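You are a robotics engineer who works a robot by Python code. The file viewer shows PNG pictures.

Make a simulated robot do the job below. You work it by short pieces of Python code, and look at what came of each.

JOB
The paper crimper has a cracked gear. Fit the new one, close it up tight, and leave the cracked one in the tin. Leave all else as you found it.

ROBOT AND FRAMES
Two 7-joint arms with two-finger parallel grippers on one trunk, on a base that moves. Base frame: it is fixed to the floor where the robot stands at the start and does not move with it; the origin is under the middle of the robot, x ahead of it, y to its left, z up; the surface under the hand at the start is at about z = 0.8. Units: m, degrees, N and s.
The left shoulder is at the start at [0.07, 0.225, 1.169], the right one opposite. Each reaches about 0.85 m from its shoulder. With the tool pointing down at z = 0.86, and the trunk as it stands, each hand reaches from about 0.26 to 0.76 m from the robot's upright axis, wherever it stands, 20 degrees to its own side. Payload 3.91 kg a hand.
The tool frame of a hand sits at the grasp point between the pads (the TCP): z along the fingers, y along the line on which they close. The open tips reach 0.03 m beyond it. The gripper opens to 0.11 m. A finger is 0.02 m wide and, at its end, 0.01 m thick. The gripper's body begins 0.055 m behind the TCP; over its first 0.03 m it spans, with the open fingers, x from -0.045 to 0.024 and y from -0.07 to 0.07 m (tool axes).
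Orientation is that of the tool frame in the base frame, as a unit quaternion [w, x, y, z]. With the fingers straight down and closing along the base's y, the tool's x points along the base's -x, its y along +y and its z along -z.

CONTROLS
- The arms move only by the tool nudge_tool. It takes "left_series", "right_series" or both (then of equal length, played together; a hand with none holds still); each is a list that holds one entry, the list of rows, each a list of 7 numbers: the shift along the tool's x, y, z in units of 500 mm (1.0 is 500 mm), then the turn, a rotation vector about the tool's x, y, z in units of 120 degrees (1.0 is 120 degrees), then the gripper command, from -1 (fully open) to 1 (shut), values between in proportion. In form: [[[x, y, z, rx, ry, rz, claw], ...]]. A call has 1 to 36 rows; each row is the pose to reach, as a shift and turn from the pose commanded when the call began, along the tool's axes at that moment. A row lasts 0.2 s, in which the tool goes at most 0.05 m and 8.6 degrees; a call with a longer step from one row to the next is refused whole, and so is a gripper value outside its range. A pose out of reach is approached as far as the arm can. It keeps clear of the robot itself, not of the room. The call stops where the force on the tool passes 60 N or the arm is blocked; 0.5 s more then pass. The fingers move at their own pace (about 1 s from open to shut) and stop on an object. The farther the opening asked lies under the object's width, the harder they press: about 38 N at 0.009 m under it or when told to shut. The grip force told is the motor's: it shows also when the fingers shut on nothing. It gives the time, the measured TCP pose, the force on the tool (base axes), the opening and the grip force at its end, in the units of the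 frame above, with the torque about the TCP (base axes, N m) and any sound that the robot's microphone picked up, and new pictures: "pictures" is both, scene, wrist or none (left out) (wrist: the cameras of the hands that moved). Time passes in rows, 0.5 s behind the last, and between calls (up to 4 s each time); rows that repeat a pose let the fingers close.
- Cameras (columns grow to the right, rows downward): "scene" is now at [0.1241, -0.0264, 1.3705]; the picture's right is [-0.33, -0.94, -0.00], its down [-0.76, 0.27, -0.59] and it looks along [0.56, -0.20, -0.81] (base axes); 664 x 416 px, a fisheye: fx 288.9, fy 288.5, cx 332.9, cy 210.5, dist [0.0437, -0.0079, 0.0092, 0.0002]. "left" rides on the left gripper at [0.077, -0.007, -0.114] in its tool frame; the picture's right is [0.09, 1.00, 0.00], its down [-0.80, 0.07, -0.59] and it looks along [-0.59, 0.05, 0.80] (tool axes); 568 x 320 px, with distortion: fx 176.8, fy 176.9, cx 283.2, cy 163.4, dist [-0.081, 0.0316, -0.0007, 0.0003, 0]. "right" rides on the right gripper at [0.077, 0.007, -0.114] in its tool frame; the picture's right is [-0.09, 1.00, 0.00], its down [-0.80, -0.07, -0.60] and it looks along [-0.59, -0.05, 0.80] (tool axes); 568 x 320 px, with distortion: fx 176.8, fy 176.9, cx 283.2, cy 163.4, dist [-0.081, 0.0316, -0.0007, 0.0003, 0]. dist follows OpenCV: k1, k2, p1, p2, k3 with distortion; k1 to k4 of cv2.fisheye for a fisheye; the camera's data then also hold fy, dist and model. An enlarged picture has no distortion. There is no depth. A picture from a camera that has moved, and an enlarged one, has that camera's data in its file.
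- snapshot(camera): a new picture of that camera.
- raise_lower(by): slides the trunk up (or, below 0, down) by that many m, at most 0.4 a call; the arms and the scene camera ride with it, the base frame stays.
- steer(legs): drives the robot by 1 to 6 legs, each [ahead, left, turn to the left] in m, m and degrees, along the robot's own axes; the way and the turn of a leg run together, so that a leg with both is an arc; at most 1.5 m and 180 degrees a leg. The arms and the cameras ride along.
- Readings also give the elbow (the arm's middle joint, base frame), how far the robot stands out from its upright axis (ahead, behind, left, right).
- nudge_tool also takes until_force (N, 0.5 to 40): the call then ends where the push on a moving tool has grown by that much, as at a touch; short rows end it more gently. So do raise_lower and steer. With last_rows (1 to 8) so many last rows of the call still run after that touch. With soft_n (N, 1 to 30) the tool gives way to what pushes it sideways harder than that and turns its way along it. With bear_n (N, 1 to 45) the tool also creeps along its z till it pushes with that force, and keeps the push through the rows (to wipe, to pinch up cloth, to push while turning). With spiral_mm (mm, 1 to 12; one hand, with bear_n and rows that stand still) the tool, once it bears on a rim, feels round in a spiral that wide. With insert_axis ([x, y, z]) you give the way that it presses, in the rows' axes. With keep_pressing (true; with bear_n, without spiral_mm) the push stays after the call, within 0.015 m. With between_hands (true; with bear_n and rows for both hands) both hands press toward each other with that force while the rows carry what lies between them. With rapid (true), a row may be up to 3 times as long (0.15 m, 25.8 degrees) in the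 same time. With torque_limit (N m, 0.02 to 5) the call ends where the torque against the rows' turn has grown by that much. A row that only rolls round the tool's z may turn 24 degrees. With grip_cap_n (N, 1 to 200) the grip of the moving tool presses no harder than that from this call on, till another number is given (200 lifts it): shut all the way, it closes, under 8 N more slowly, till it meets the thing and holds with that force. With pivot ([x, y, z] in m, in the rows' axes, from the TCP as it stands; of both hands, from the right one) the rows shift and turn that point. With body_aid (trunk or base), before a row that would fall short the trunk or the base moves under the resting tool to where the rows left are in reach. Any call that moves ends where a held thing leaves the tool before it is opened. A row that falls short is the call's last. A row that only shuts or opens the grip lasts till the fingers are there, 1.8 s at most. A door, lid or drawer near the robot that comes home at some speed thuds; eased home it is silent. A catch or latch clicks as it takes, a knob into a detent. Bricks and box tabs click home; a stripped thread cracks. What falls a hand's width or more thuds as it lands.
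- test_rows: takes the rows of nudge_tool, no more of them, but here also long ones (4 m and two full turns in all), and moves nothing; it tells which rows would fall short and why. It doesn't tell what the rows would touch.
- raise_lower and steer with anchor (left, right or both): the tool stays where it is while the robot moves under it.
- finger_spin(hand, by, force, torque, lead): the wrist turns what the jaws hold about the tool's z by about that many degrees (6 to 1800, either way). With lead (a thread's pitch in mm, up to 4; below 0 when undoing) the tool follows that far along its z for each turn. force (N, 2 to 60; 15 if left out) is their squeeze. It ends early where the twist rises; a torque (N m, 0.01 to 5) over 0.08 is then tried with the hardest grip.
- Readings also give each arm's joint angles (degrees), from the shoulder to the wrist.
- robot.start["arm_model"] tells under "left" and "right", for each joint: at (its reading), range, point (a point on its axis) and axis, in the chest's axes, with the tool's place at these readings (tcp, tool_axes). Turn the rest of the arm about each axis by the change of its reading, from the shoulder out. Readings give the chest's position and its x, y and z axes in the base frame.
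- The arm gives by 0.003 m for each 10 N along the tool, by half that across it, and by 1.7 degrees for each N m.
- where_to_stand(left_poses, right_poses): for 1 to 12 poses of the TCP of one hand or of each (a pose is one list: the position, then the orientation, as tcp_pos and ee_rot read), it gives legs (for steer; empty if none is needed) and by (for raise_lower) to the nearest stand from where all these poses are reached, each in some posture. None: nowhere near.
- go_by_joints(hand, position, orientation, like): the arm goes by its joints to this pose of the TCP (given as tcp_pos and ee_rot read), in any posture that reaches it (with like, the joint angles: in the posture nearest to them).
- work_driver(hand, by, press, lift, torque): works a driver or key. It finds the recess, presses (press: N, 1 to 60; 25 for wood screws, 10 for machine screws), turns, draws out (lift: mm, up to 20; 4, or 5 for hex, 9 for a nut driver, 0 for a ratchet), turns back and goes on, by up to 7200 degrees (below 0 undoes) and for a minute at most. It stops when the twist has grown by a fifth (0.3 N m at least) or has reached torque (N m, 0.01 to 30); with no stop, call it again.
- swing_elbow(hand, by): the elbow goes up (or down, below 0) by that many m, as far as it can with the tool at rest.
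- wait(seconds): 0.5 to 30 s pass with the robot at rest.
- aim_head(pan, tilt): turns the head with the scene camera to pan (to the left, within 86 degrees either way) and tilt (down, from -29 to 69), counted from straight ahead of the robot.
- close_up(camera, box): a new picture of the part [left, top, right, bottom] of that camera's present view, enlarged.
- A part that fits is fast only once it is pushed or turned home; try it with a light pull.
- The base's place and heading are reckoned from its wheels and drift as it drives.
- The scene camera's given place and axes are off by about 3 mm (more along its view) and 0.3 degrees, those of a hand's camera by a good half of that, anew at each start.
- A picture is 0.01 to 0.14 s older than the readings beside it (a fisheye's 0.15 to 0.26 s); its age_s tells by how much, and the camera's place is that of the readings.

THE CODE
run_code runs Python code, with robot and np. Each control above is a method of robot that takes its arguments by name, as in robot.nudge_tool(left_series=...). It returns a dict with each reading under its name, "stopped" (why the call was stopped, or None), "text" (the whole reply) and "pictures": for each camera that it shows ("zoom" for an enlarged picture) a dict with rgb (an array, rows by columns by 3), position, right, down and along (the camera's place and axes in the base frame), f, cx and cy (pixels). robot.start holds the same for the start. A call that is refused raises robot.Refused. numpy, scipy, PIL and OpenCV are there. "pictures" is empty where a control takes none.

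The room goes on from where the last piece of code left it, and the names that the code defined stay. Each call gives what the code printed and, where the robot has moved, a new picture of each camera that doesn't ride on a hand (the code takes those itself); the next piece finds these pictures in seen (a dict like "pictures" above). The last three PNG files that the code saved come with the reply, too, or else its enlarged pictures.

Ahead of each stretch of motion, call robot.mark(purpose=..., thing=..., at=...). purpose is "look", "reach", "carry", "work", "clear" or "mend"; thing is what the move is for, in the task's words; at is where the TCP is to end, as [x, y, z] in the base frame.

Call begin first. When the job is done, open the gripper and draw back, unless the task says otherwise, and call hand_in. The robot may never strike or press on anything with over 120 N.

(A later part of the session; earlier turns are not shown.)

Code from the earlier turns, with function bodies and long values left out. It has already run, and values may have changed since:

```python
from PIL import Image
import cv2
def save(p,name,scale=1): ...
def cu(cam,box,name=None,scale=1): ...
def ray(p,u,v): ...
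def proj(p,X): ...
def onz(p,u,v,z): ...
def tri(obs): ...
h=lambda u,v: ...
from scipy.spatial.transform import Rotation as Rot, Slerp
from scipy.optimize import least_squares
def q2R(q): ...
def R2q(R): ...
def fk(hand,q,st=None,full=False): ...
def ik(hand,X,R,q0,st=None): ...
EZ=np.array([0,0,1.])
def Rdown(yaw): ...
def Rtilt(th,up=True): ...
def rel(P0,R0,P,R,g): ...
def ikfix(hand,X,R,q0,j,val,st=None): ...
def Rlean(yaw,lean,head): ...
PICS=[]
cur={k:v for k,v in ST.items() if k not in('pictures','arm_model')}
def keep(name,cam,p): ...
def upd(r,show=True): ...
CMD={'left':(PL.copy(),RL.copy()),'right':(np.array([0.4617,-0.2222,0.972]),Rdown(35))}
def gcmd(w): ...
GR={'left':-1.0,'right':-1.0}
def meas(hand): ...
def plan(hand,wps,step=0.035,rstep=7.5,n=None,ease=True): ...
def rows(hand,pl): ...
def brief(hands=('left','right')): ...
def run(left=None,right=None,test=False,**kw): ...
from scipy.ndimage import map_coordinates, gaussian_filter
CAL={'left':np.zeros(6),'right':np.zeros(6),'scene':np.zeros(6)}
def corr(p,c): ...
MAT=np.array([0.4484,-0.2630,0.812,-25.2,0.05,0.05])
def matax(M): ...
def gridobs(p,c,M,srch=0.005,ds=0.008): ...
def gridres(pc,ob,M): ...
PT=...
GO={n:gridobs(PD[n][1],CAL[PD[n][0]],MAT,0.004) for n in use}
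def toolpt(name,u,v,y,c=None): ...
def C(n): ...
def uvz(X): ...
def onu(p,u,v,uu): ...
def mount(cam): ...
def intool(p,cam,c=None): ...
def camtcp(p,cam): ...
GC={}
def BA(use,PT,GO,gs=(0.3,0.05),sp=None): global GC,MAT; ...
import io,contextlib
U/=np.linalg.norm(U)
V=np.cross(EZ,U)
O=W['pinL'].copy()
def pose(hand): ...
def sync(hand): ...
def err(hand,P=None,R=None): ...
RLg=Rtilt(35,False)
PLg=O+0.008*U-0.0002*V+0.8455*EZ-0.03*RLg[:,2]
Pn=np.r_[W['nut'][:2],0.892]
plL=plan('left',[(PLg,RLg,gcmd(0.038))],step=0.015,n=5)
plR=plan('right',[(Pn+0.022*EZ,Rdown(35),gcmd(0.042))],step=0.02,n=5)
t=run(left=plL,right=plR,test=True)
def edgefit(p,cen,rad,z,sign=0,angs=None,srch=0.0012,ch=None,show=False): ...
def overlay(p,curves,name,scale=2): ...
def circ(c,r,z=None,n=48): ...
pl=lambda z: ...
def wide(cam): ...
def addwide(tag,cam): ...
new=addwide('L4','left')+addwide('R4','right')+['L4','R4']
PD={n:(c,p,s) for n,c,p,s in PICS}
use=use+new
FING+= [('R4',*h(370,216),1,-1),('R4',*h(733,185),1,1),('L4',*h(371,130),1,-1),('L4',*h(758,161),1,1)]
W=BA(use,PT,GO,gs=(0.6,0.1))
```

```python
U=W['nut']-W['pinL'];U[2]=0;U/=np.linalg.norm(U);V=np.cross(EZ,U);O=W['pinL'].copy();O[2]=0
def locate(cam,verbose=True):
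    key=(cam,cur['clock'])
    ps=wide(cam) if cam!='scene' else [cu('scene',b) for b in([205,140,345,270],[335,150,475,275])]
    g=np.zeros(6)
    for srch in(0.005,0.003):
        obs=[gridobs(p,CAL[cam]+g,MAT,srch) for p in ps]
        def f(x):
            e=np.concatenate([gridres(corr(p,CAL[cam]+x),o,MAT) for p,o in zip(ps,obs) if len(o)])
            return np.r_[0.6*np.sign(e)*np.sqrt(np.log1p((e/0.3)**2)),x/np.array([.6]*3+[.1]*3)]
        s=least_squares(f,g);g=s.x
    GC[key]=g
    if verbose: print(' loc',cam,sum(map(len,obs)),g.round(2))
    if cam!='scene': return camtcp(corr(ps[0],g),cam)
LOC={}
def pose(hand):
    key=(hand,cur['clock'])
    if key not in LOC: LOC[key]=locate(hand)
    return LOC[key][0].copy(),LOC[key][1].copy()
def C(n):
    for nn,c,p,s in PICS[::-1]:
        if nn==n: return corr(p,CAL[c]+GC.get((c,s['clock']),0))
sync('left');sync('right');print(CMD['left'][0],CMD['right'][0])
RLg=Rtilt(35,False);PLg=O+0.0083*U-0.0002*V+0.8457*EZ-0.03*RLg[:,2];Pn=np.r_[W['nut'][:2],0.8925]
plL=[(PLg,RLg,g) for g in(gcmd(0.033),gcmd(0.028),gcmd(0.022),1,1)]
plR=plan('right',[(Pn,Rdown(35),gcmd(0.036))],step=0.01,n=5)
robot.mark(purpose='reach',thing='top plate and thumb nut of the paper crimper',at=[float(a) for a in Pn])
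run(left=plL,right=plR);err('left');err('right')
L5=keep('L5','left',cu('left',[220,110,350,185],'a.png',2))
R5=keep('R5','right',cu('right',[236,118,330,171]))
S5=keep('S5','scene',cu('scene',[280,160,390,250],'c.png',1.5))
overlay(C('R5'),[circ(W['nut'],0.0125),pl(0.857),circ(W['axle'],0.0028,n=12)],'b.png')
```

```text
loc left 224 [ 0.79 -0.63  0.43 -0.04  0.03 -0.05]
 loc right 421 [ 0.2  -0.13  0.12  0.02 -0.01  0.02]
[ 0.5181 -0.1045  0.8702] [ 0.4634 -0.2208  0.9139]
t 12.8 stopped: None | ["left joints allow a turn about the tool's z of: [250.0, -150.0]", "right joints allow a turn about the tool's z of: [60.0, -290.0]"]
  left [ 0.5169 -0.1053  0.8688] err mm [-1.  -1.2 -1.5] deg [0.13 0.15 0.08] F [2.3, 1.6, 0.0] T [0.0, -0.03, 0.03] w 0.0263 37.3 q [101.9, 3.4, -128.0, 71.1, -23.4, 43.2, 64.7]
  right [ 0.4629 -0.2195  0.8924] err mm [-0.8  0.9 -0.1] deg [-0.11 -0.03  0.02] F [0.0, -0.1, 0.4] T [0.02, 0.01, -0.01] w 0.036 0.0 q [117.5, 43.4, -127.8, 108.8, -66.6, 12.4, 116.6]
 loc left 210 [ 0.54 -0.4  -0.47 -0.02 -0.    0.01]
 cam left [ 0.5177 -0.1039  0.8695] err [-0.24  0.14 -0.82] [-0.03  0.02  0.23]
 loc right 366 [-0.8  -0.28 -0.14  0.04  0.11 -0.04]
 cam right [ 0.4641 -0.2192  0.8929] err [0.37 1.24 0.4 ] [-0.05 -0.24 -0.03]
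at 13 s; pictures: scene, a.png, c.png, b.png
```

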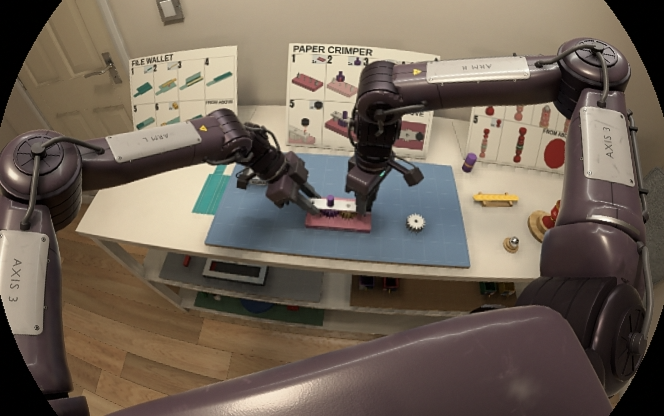

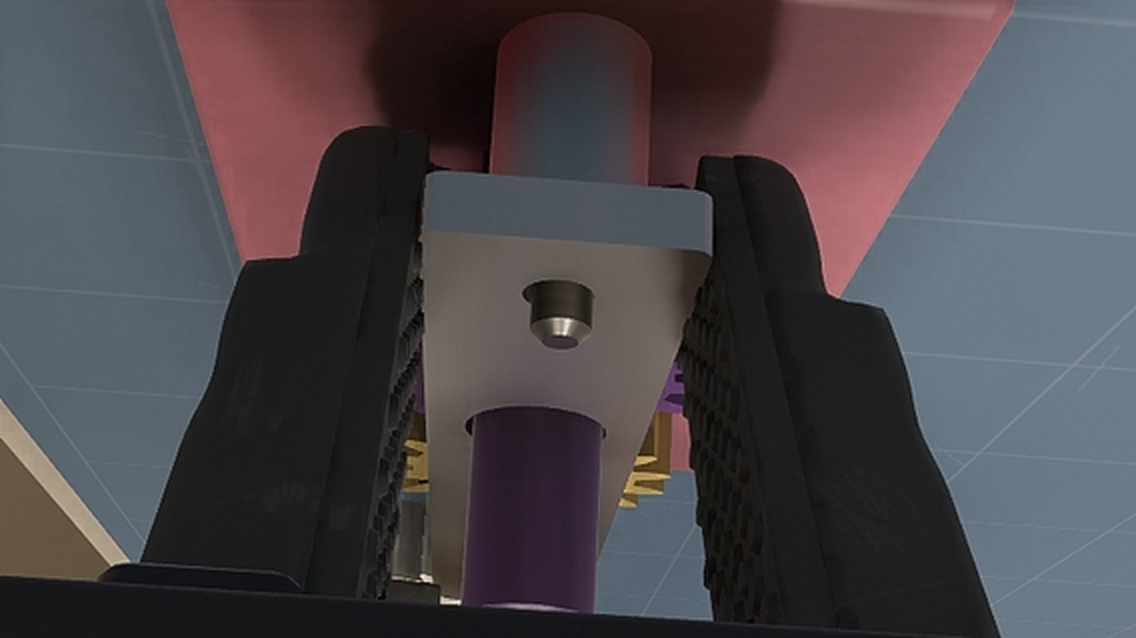

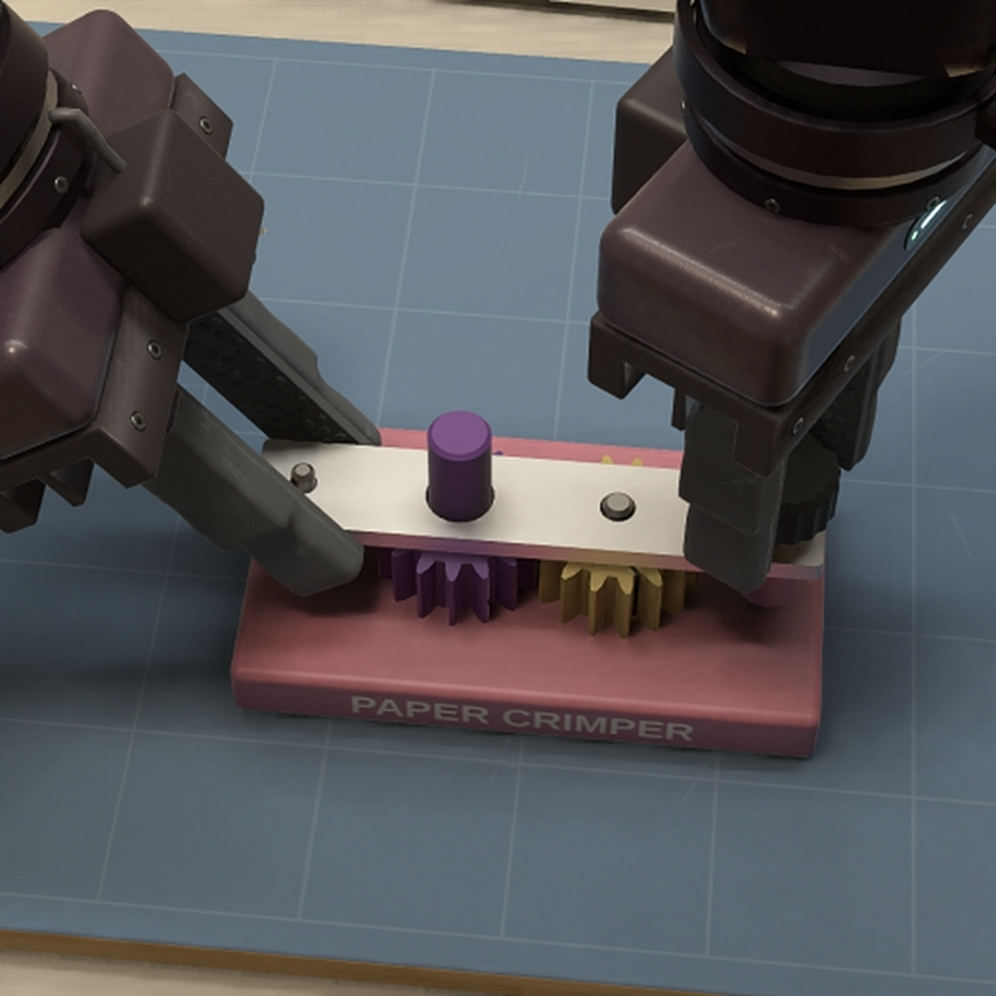

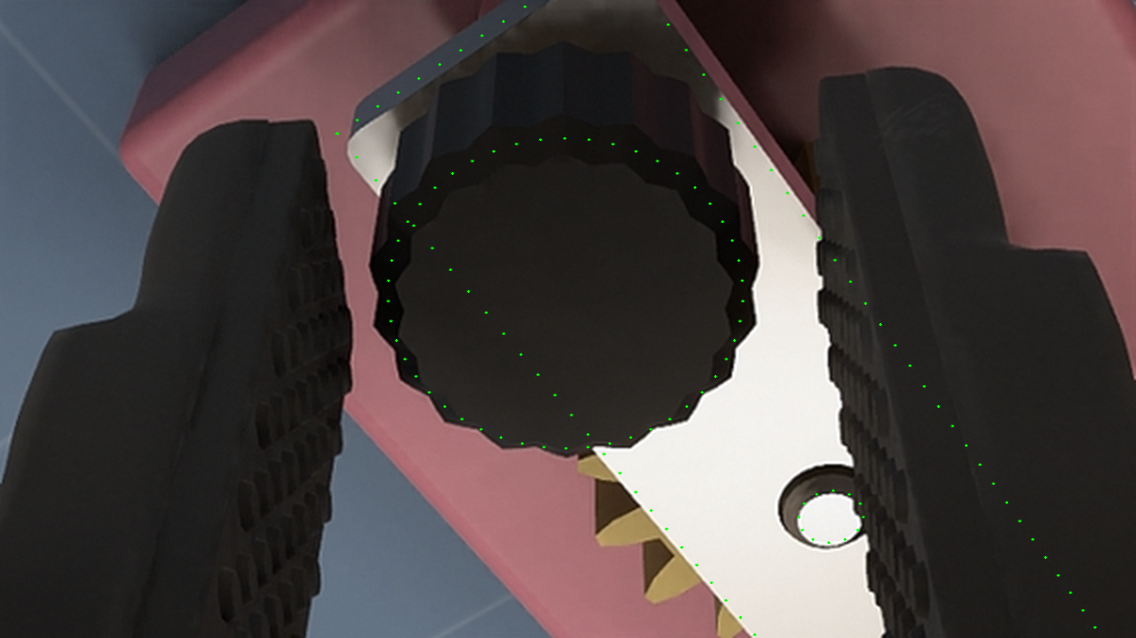

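```python
def T(n):
    for nn,c,p,s in PICS[::-1]:
        if nn==n: return intool(p,c)
nt=onz(T('R5'),*h(565,304),0.015);print('nut in tool',nt*1000)
P,R=CMD['right'];d=R@np.r_[nt[:2],0]
robot.mark(purpose='work',thing='thumb nut of the paper crimper',at=[float(a) for a in Pn+0.006*EZ])
run(right=[(P+d,R,gcmd(0.031))])
r=upd(robot.finger_spin(hand='right',by=-360,force=15,torque=1.0,lead=-1.0))
err('left');err('right')
L6=keep('L6','left',cu('left',[220,110,350,185],'a.png',2))
R6=keep('R6','right',cu('right',[236,118,330,171],'b.png',2))
S6=keep('S6','scene',cu('scene',[280,160,390,250],'c.png',1.5))
```

```text
nut in tool [ 0.7485 -0.7761 15.    ]
t 13.5 stopped: None | ["right joints allow a turn about the tool's z of: [60.0, -290.0]"]
  left [ 0.5169 -0.1053  0.8688] err mm [-1.  -1.2 -1.5] deg [0.13 0.15 0.08] F [2.6, 1.4, 0.5] T [0.0, 0.02, -0.02] w 0.0263 36.6 q [101.9, 3.4, -128.0, 71.1, -23.4, 43.1, 64.7]
  right [ 0.4641 -0.2207  0.8924] err mm [ 0.6  0.8 -0.1] deg [-0.11 -0.03  0.02] F [1.7, 0.1, 0.5] T [0.0, 0.02, 0.03] w 0.031 0.1 q [117.6, 43.6, -127.8, 108.8, -66.6, 12.5, 116.3]
clock: 27.0
left_tcp_pos: [0.517, -0.1056, 0.8688]
left_ee_rot: [0.16, 0.805, 0.512, -0.254]
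left_contact_force: [0.0, -1.1, -0.6]
left_mean force: [-0.07, 0.26, -0.26]
left_ft_torque: [0.03, -0.02, 0.02]
left_grip_width: 0.0263
left_grip_force: 37.2
left_joint angles: [101.8, 3.2, -128.0, 70.8, -23.4, 43.4, 64.6]
left_elbow: [0.3674, 0.2255, 1.2164]
right_tcp_pos: [0.4633, -0.2226, 0.8957]
right_ee_rot: [0.002, 0.954, 0.301, 0.002]
right_contact_force: [0.5, 0.7, -0.5]
right_mean force: [0.02, -0.72, -1.05]
right_ft_torque: [0.03, 0.01, 0.01]
right_grip_width: 0.0419
right_grip_force: 0.1
right_joint angles: [115.8, 44.6, -124.9, 108.8, -69.0, 11.3, -64.3]
right_elbow: [0.2793, -0.4248, 1.2566]
trunk travel left (down, up): [-0.663, 0.277]
robot x, y, heading: [-0.0018, -0.0011, 0.2]
stands out: [0.61, 0.265, 0.302, 0.504]
chest position: [0.0059, -0.0013, 1.168]
chest axes: [[1.0, 0.0, -0.0047], [0.0, 1.0, 0.0012], [0.0047, -0.0012, 1.0]]
head pan, tilt: [-19.4, 53.6]
fingers rolled: -360.0
strokes: 3
 loc left 216 [ 0.52 -0.48 -0.48 -0.02 -0.    0.01]
 cam left [ 0.5177 -0.1042  0.8695] err [-0.17 -0.18 -0.8 ] [-0.    0.08  0.2 ]
 loc right 304 [ 0.07 -0.75  0.14  0.08 -0.01 -0.08]
 cam right [ 0.4641 -0.2201  0.8954] err [0.52 1.37 2.86] [   0.45   -0.33 -179.91]
at 27 s; pictures: scene, a.png, b.png, c.png
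```

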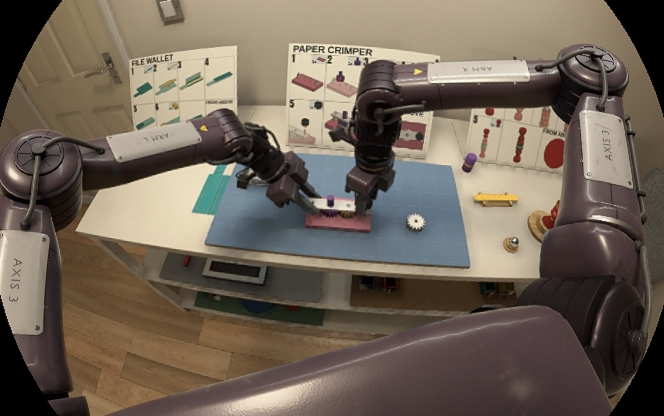

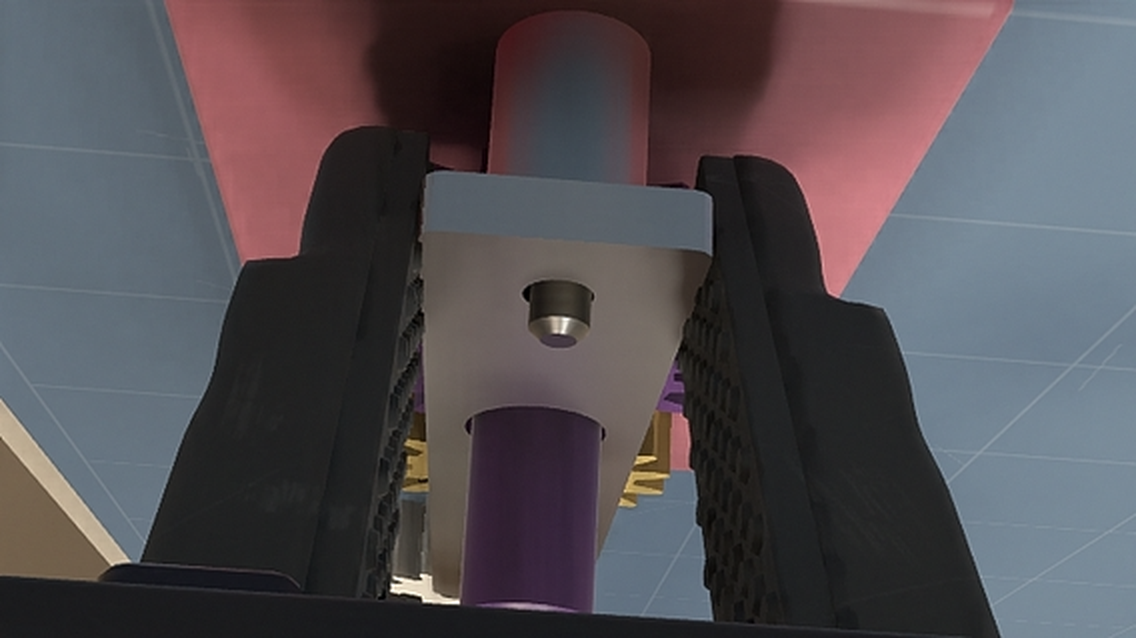

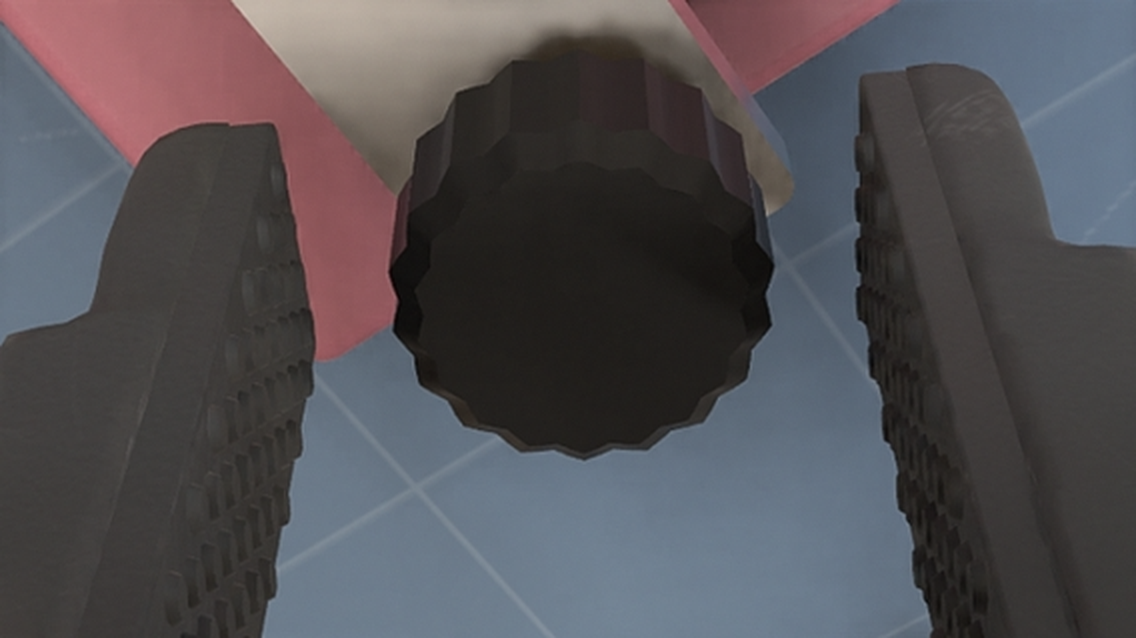

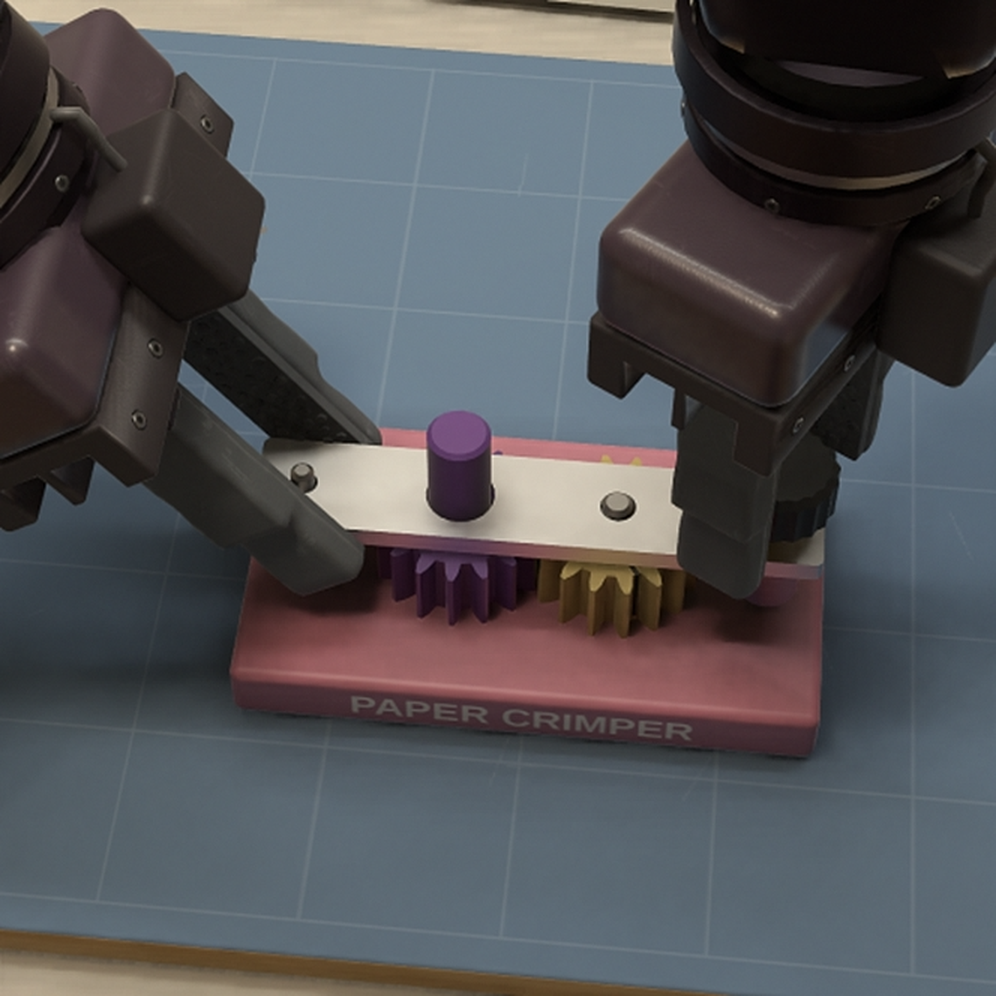

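```python
for n,pp in(('R5',[(370,264),(374,325),(399,378),(445,425),(501,449),(568,457),(632,448),(687,422),(732,377),(755,323),(759,263)]),('R6',[(389,271),(392,333),(417,385),(462,428),(519,452),(583,459),(646,450),(702,425),(747,379),(772,326),(774,265)])):
    for z in(0.8765,0.8775,0.8785,0.8795):
        E=np.array([onz(C(n),*h(u,v),z) for u,v in pp])[:,:2]
        s=least_squares(lambda x:(np.linalg.norm(E-x[:2],axis=1)-x[2])*1000,np.r_[W['nut'][:2],0.014]);print(n,z,(s.x*1000).round(2))
a=np.hstack([S5['rgb'][290:410,470:590],S6['rgb'][290:410,470:590]]);a=(255*(a/255.)**0.6).astype('uint8');Image.fromarray(a).resize((1440,720),Image.LANCZOS).save('a.png')
print(proj(S5,[0.46,-0.23,0.865])-proj(S5,[0.46,-0.23,0.866]))
```

```text
R5 0.8765 [ 464.18 -220.21   13.94]
R5 0.8775 [ 463.67 -220.49   13.83]
R5 0.8785 [ 463.17 -220.77   13.72]
R5 0.8795 [ 462.67 -221.05   13.62]
R6 0.8765 [ 463.32 -221.03   14.13]
R6 0.8775 [ 463.81 -220.74   14.03]
R6 0.8785 [ 464.29 -220.45   13.92]
R6 0.8795 [ 464.78 -220.15   13.82]
[-0.2834  1.6321]
at 27 s; pictures: a.png
```

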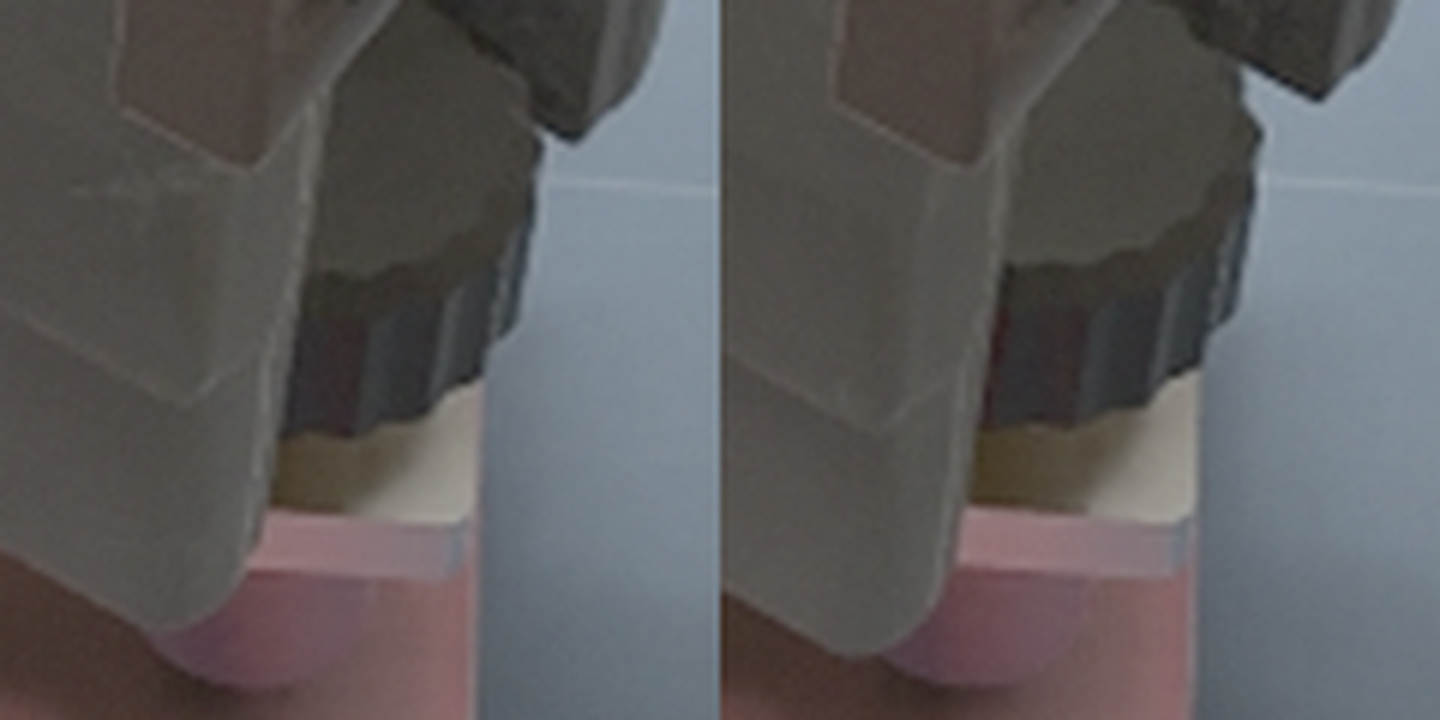

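```python
r=upd(robot.finger_spin(hand='right',by=-1800,force=15,lead=-1.0))
err('left');err('right')
L7=keep('L7','left',cu('left',[220,110,350,185],'a.png',2))
R7=keep('R7','right',cu('right',[236,118,330,171],'b.png',2))
S7=keep('S7','scene',cu('scene',[280,160,390,250],'c.png',1.5))
```

```text
clock: 78.5
left_tcp_pos: [0.5171, -0.1056, 0.8689]
left_ee_rot: [0.16, 0.805, 0.512, -0.254]
left_contact_force: [-0.9, 0.8, 0.4]
left_ft_torque: [0.0, -0.01, 0.01]
left_grip_width: 0.0263
left_grip_force: 37.8
left_joint angles: [101.9, 3.3, -128.0, 70.9, -23.4, 43.4, 64.7]
left_elbow: [0.3674, 0.2255, 1.2164]
right_tcp_pos: [0.4647, -0.2202, 0.9032]
right_ee_rot: [0.003, 0.464, 0.886, 0.002]
right_contact_force: [1.1, 0.4, -0.4]
right_ft_torque: [0.03, -0.01, 0.04]
right_grip_width: 0.027
right_grip_force: 13.7
right_joint angles: [108.3, 48.0, -113.0, 107.7, -77.1, 8.2, -156.4]
right_elbow: [0.2744, -0.4379, 1.2307]
trunk travel left (down, up): [-0.663, 0.277]
robot x, y, heading: [-0.0018, -0.0011, 0.2]
stands out: [0.61, 0.265, 0.302, 0.513]
chest position: [0.006, -0.0014, 1.1677]
chest axes: [[1.0, 0.0, -0.0048], [0.0, 1.0, 0.0013], [0.0048, -0.0013, 1.0]]
head pan, tilt: [-19.4, 53.6]
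fingers rolled: -1170.0
strokes: 8
stopped: it has come off its thread and is still held
 loc left 214 [ 0.5  -0.48 -0.48 -0.02 -0.    0.01]
 cam left [ 0.5178 -0.1042  0.8695] err [-0.07 -0.14 -0.75] [0.02 0.07 0.2 ]
 loc right 323 [ 0.66 -0.22  0.65  0.02  0.06 -0.08]
 cam right [ 0.4646 -0.2201  0.9034] err [ 1.02  1.37 10.94] [  0.33  -0.26 -90.3 ]
at 78 s; pictures: scene, a.png, b.png, c.png
```

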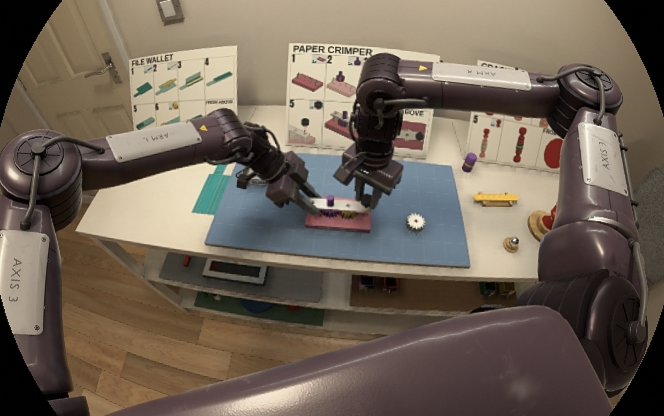

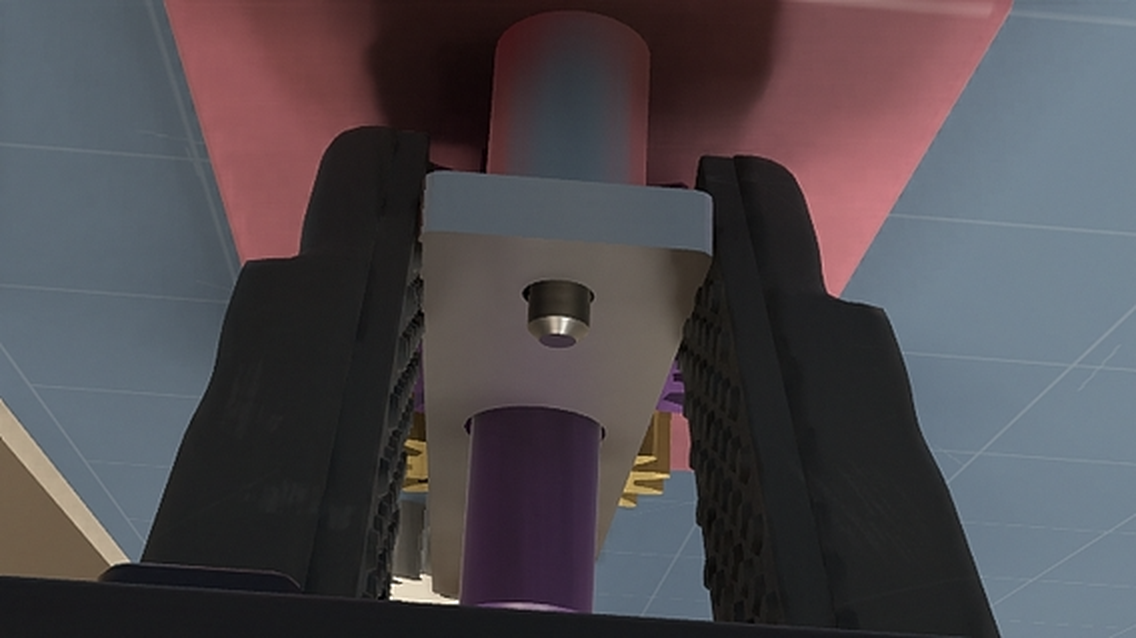

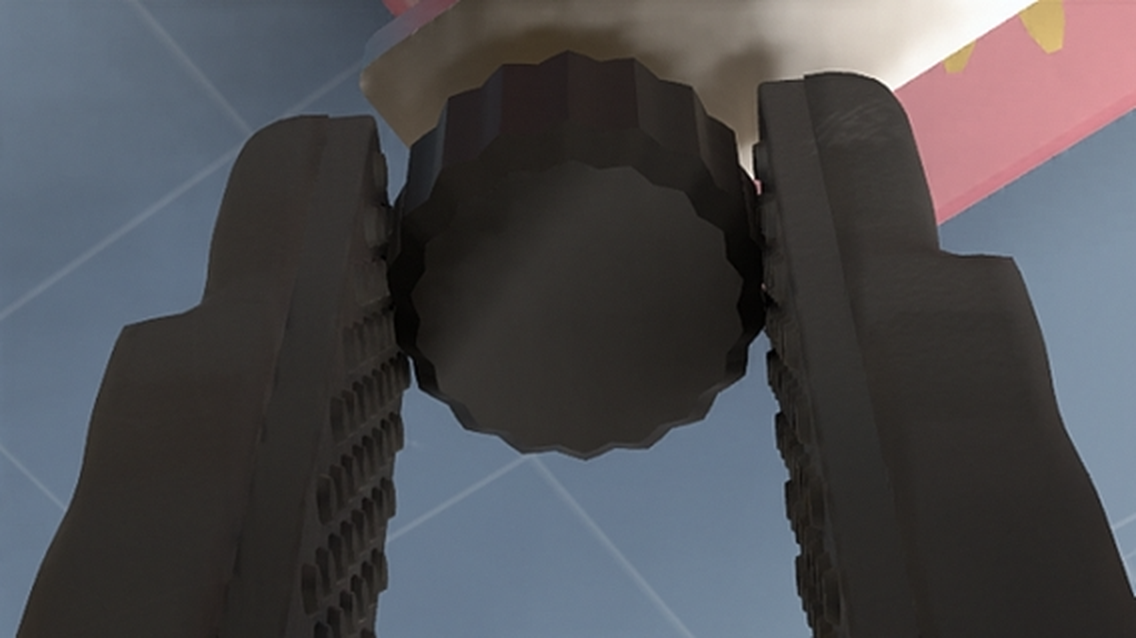

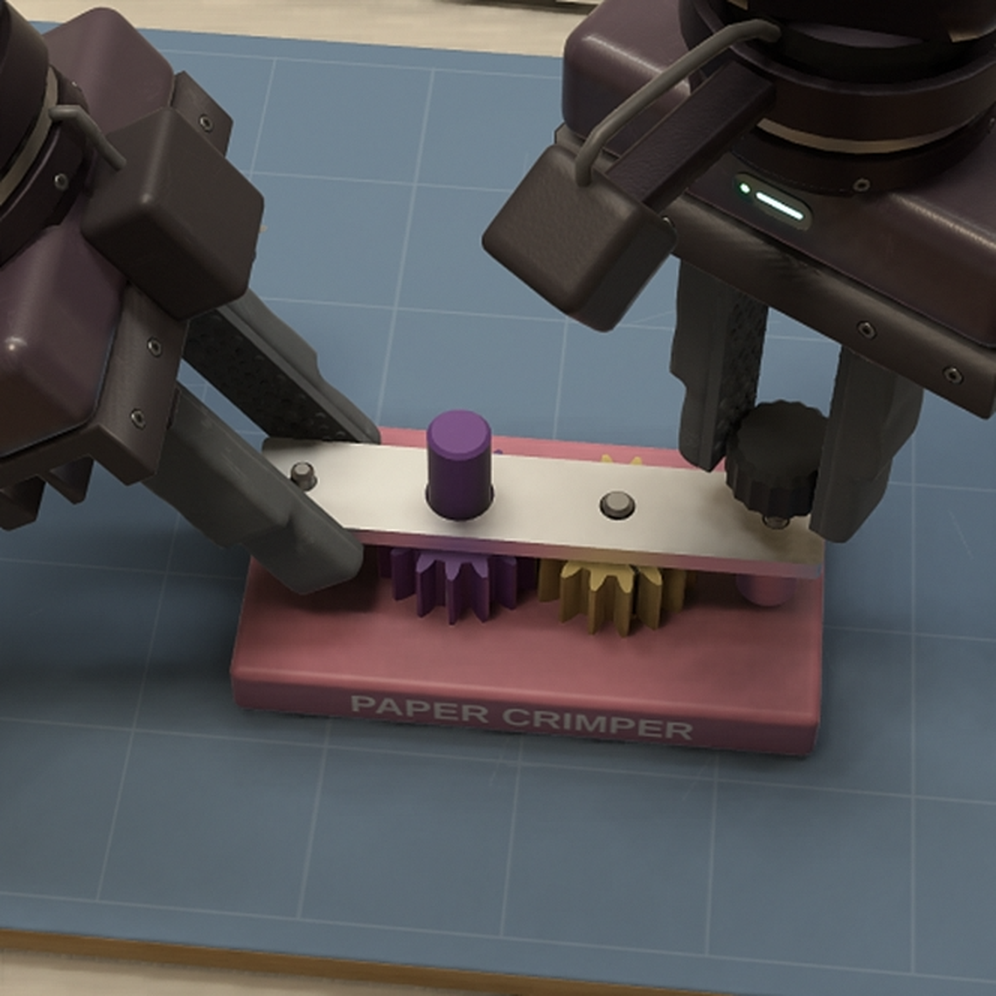

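```python
PL_home=pose('left');PLcmd_home=CMD['left'];PR_nutoff=pose('right')
L7z=keep('L7z','left',cu('left',[236,128,330,181]))
pp=[(386,274),(396,337),(419,388),(467,430),(526,454),(586,460),(648,448),(702,420),(745,375),(764,322)]
for z in(0.017,0.018,0.019):
    E=np.array([onz(T('R7'),*h(u,v),z) for u,v in pp])[:,:2]
    s=least_squares(lambda x:(np.linalg.norm(E-x[:2],axis=1)-x[2])*1000,np.r_[0,0,0.014]);print(z,(s.x*1000).round(2))
sync('right');P,R=CMD['right']
Pset=O+0.185*U+0.05*V+0.850*EZ
g=gcmd(0.021);GR['right']=g
plR=plan('right',[(P+0.014*EZ,R,g),(P+0.02*EZ+0.02*U+0.015*V,Rdown(285),g),(Pset+0.035*EZ-0.002*U,Rdown(245),g),(Pset+0.004*EZ,Rdown(240),g)],step=0.016)
robot.mark(purpose='carry',thing='thumb nut of the paper crimper',at=[float(a) for a in Pset])
t=run(right=plR,test=True)
if 'every row' in t:
    run(right=plR);err('right')
    R8=keep('R8','right',cu('right',[236,118,330,171],'b.png',2))
    S8=keep('S8','scene',cu('scene',[295,150,435,250],'c.png',1.5))
    S8z=keep('S8z','scene',cu('scene',[295,175,385,245],'a.png',1.5))
```

```text
0.017 [-0.33  0.01 13.66]
0.018 [-0.9  -0.04 13.76]
0.019 [-1.48 -0.08 13.86]
13 every row is in reach
t 81.4 stopped: None | ["right joints allow a turn about the tool's z of: [280.0, -70.0]"]
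  left [ 0.5171 -0.1057  0.8689] err mm [-0.8 -1.6 -1.4] deg [ 0.12  0.1  -0.07] F [-0.7, -0.4, -0.7] T [0.0, 0.02, 0.02] w 0.0263 37.3 q [101.8, 3.3, -128.0, 70.9, -23.4, 43.4, 64.6]
  right [ 0.4814 -0.3008  0.8533] err mm [ 0.2  0.2 -0.7] deg [0.14 0.21 0.26] F [-0.1, -0.2, -0.6] T [0.01, 0.03, 0.0] w 0.0266 22.0 q [106.3, 54.2, -121.1, 99.6, -70.8, 6.3, -106.3]
 loc right 278 [-0.34 -1.35 -0.35  0.03  0.02 -0.06]
 cam right [ 0.4813 -0.2995  0.8545] err [0.08 1.48 0.52] [0.19 0.06 0.24]
at 81 s; pictures: scene, b.png, c.png, a.png
```

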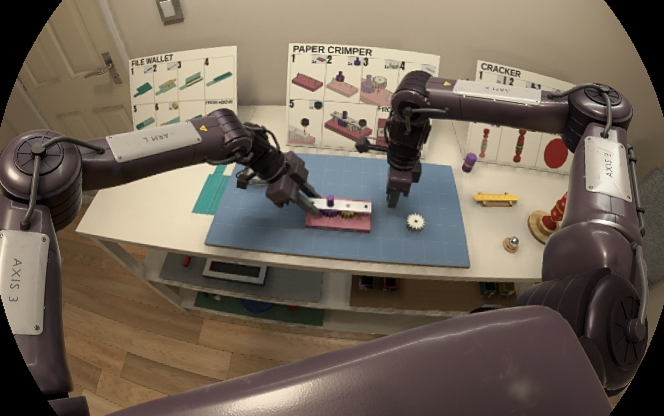

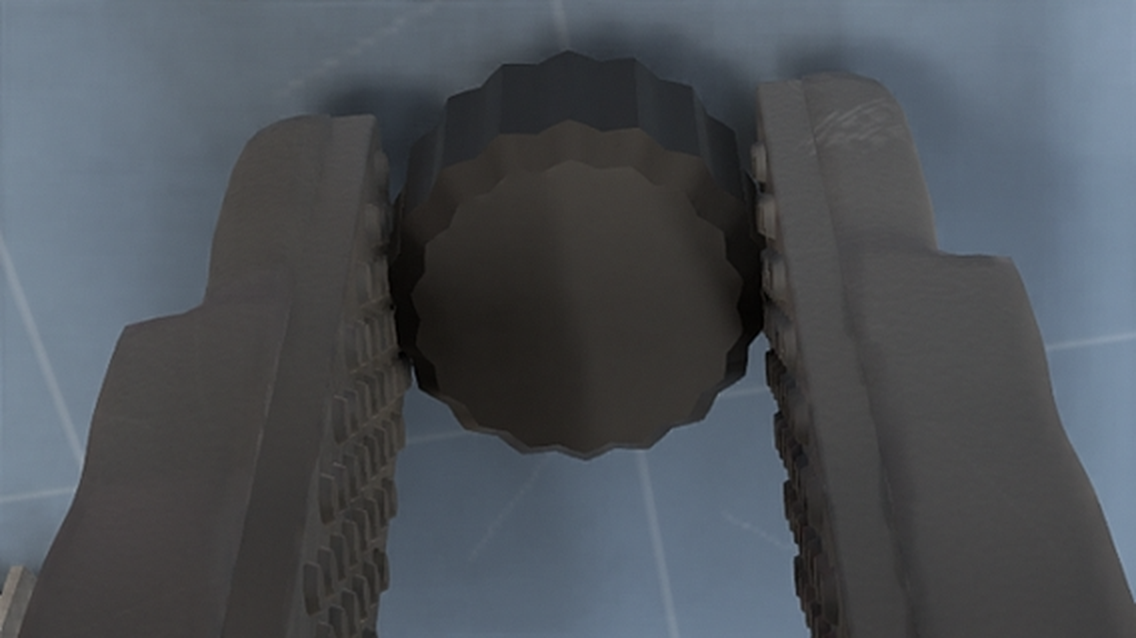

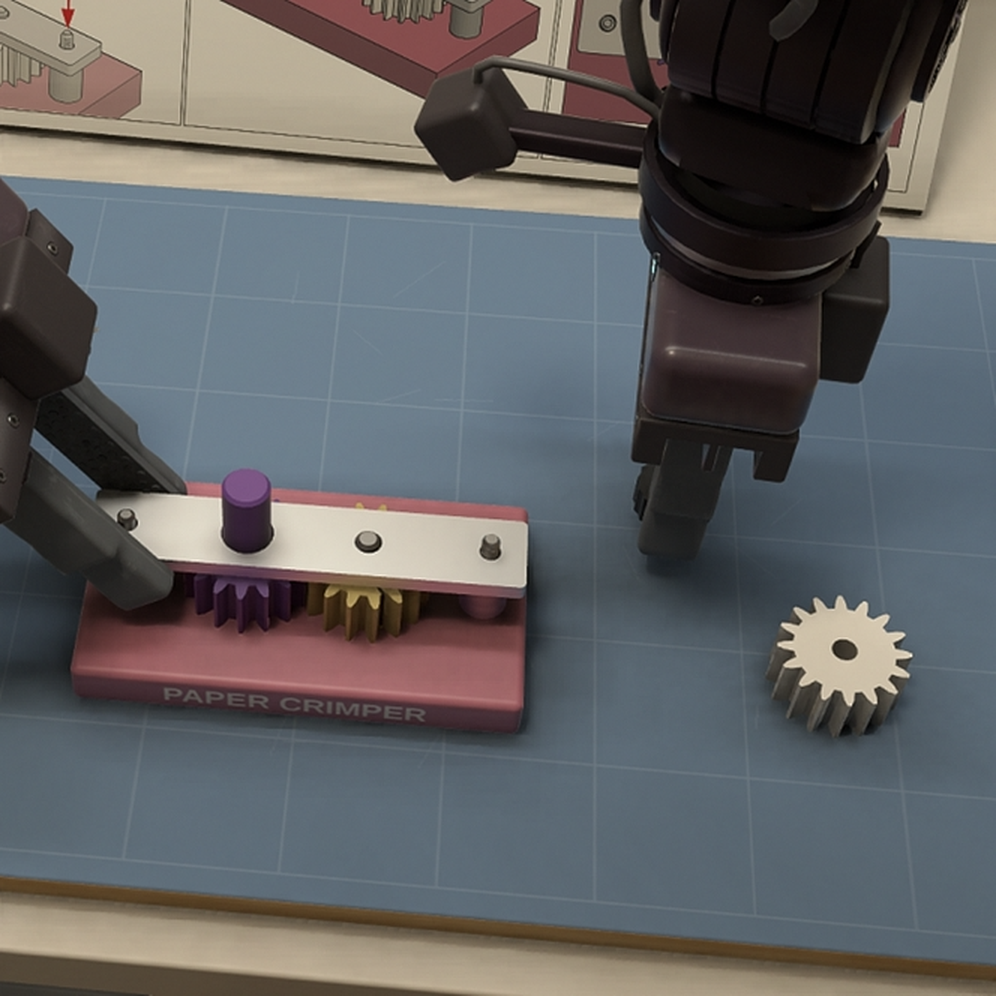

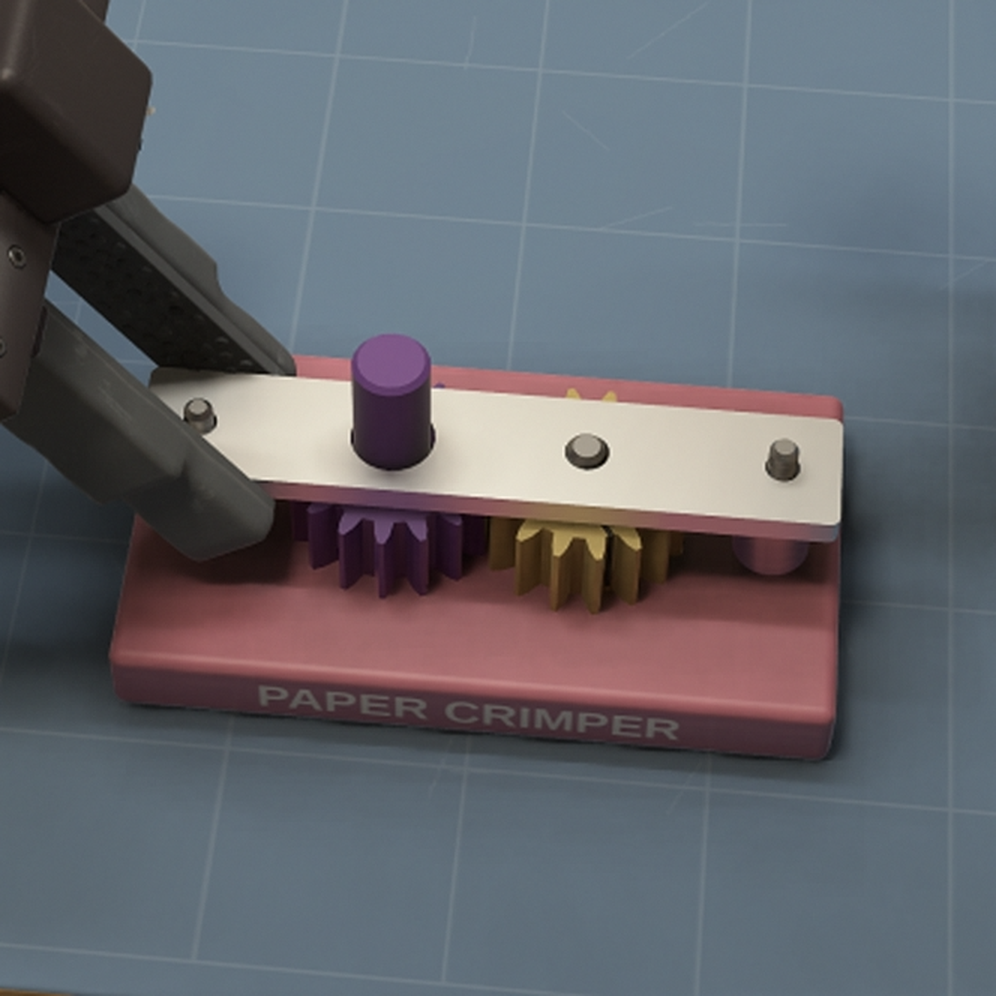

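```python
P,R=CMD['right']
run(right=[(P-EZ*d,R,GR['right']) for d in(0.0015,0.003,0.004,0.005,0.006,0.007,0.008)],until_force=2.5)
PR_nutset=err('right');sync('right');P,R=CMD['right']
R9=keep('R9','right',cu('right',[236,118,330,171]))
if cur['stopped']:
    robot.mark(purpose='clear',thing='thumb nut of the paper crimper',at=[float(a) for a in P+0.04*EZ])
    run(right=[(P,R,gcmd(0.042))])
    R9b=keep('R9b','right',cu('right',[236,118,330,171]))
    Pl,Rl=CMD['left']
    robot.mark(purpose='carry',thing='top plate of the paper crimper',at=[float(a) for a in Pl+0.036*EZ])
    zs=(0.002,0.005,0.009,0.013,0.018,0.023,0.028,0.033,0.036)
    run(left=[(Pl+EZ*d,Rl,1) for d in zs],right=[(P+EZ*d,R,gcmd(0.042+d*0.4)) for d in zs],until_force=7)
    err('left');err('right')
    L10=keep('L10','left',cu('left',[215,90,355,185],'a.png',2))
    L10z=keep('L10z','left',cu('left',[236,128,330,181]))
    R10=keep('R10','right',cu('right',[150,0,400,180],'b.png',2))
    S10=keep('S10','scene',cu('scene',[295,175,385,245],'c.png',1.5))
```

```text
t 83.1 stopped: stopped in row 6 (right hand): the force on the tool changed by as much as was asked; the commanded pose now lies on the row's line, as far along as the tool got | ["right joints allow a turn about the tool's z of: [280.0, -70.0]", "stopped in row 6 (right hand): the force on the tool changed by as much as was asked; the commanded pose now lies on the row's line, as far along as the tool got"]
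  left [ 0.517  -0.1057  0.8688] err mm [-0.9 -1.6 -1.5] deg [ 0.12  0.1  -0.07] F [1.2, 0.1, 0.0] T [0.0, -0.03, 0.01] w 0.0263 36.9 q [101.8, 3.3, -128.0, 70.8, -23.4, 43.4, 64.6]
  right [ 0.4805 -0.3011  0.8492] err mm [-0.7 -0.1  3.2] deg [0.1  0.06 0.26] F [0.8, 0.3, -0.8] T [0.0, -0.01, -0.04] w 0.0266 21.8 q [105.7, 54.3, -121.3, 99.3, -70.2, 6.0, -106.8]
 loc right 270 [ 1.   -0.88 -1.08  0.03  0.06 -0.02]
 cam right [ 0.481  -0.3009  0.8498] err [-0.22  0.02  3.83] [0.16 0.08 0.34]
t 83.9 stopped: None | ["right joints allow a turn about the tool's z of: [280.0, -70.0]"]
  left [ 0.517  -0.1056  0.8689] err mm [-0.9 -1.5 -1.4] deg [ 0.12  0.1  -0.07] F [0.2, -0.3, 0.1] T [0.02, -0.01, -0.01] w 0.0263 37.4 q [101.8, 3.3, -128.0, 70.9, -23.4, 43.4, 64.6]
  right [ 0.4803 -0.3012  0.8492] err mm [-0.7 -0.3 -0.6] deg [-0.   -0.12 -0.34] F [-0.5, 0.7, -0.5] T [-0.05, 0.0, -0.01] w 0.0419 0.1 q [105.7, 54.5, -121.2, 99.5, -70.1, 5.8, -106.4]
t 86.1 stopped: None | ["left joints allow a turn about the tool's z of: [260.0, -150.0]", "right joints allow a turn about the tool's z of: [280.0, -70.0]"]
  left [ 0.5163 -0.1053  0.9047] err mm [-1.6 -1.2 -1.6] deg [ 0.12  0.1  -0.07] F [-0.5, 0.0, -0.3] T [0.06, -0.01, 0.01] w 0.0263 37.2 q [105.7, 4.8, -125.9, 73.4, -25.7, 44.8, 65.6]
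  right [ 0.4807 -0.3014  0.8863] err mm [-0.3 -0.5  0.5] deg [-0.3  -0.3  -0.18] F [-0.3, 0.7, 0.1] T [0.04, 0.0, 0.0] w 0.0548 0.1 q [109.7, 55.3, -119.2, 101.1, -75.1, 7.9, -106.0]
 loc left 235 [ 0.98 -0.34 -1.04  0.    0.03 -0.02]
 cam left [ 0.5172 -0.1037  0.9047] err [-0.69  0.33 -1.53] [0.03 0.03 0.21]
 loc right 331 [ 0.18  0.1  -0.8  -0.04 -0.08 -0.02]
 cam right [ 0.4809 -0.3008  0.8863] err [-0.09  0.1   0.49] [-0.41 -0.28 -0.3 ]
at 86 s; pictures: scene, a.png, b.png, c.png
```

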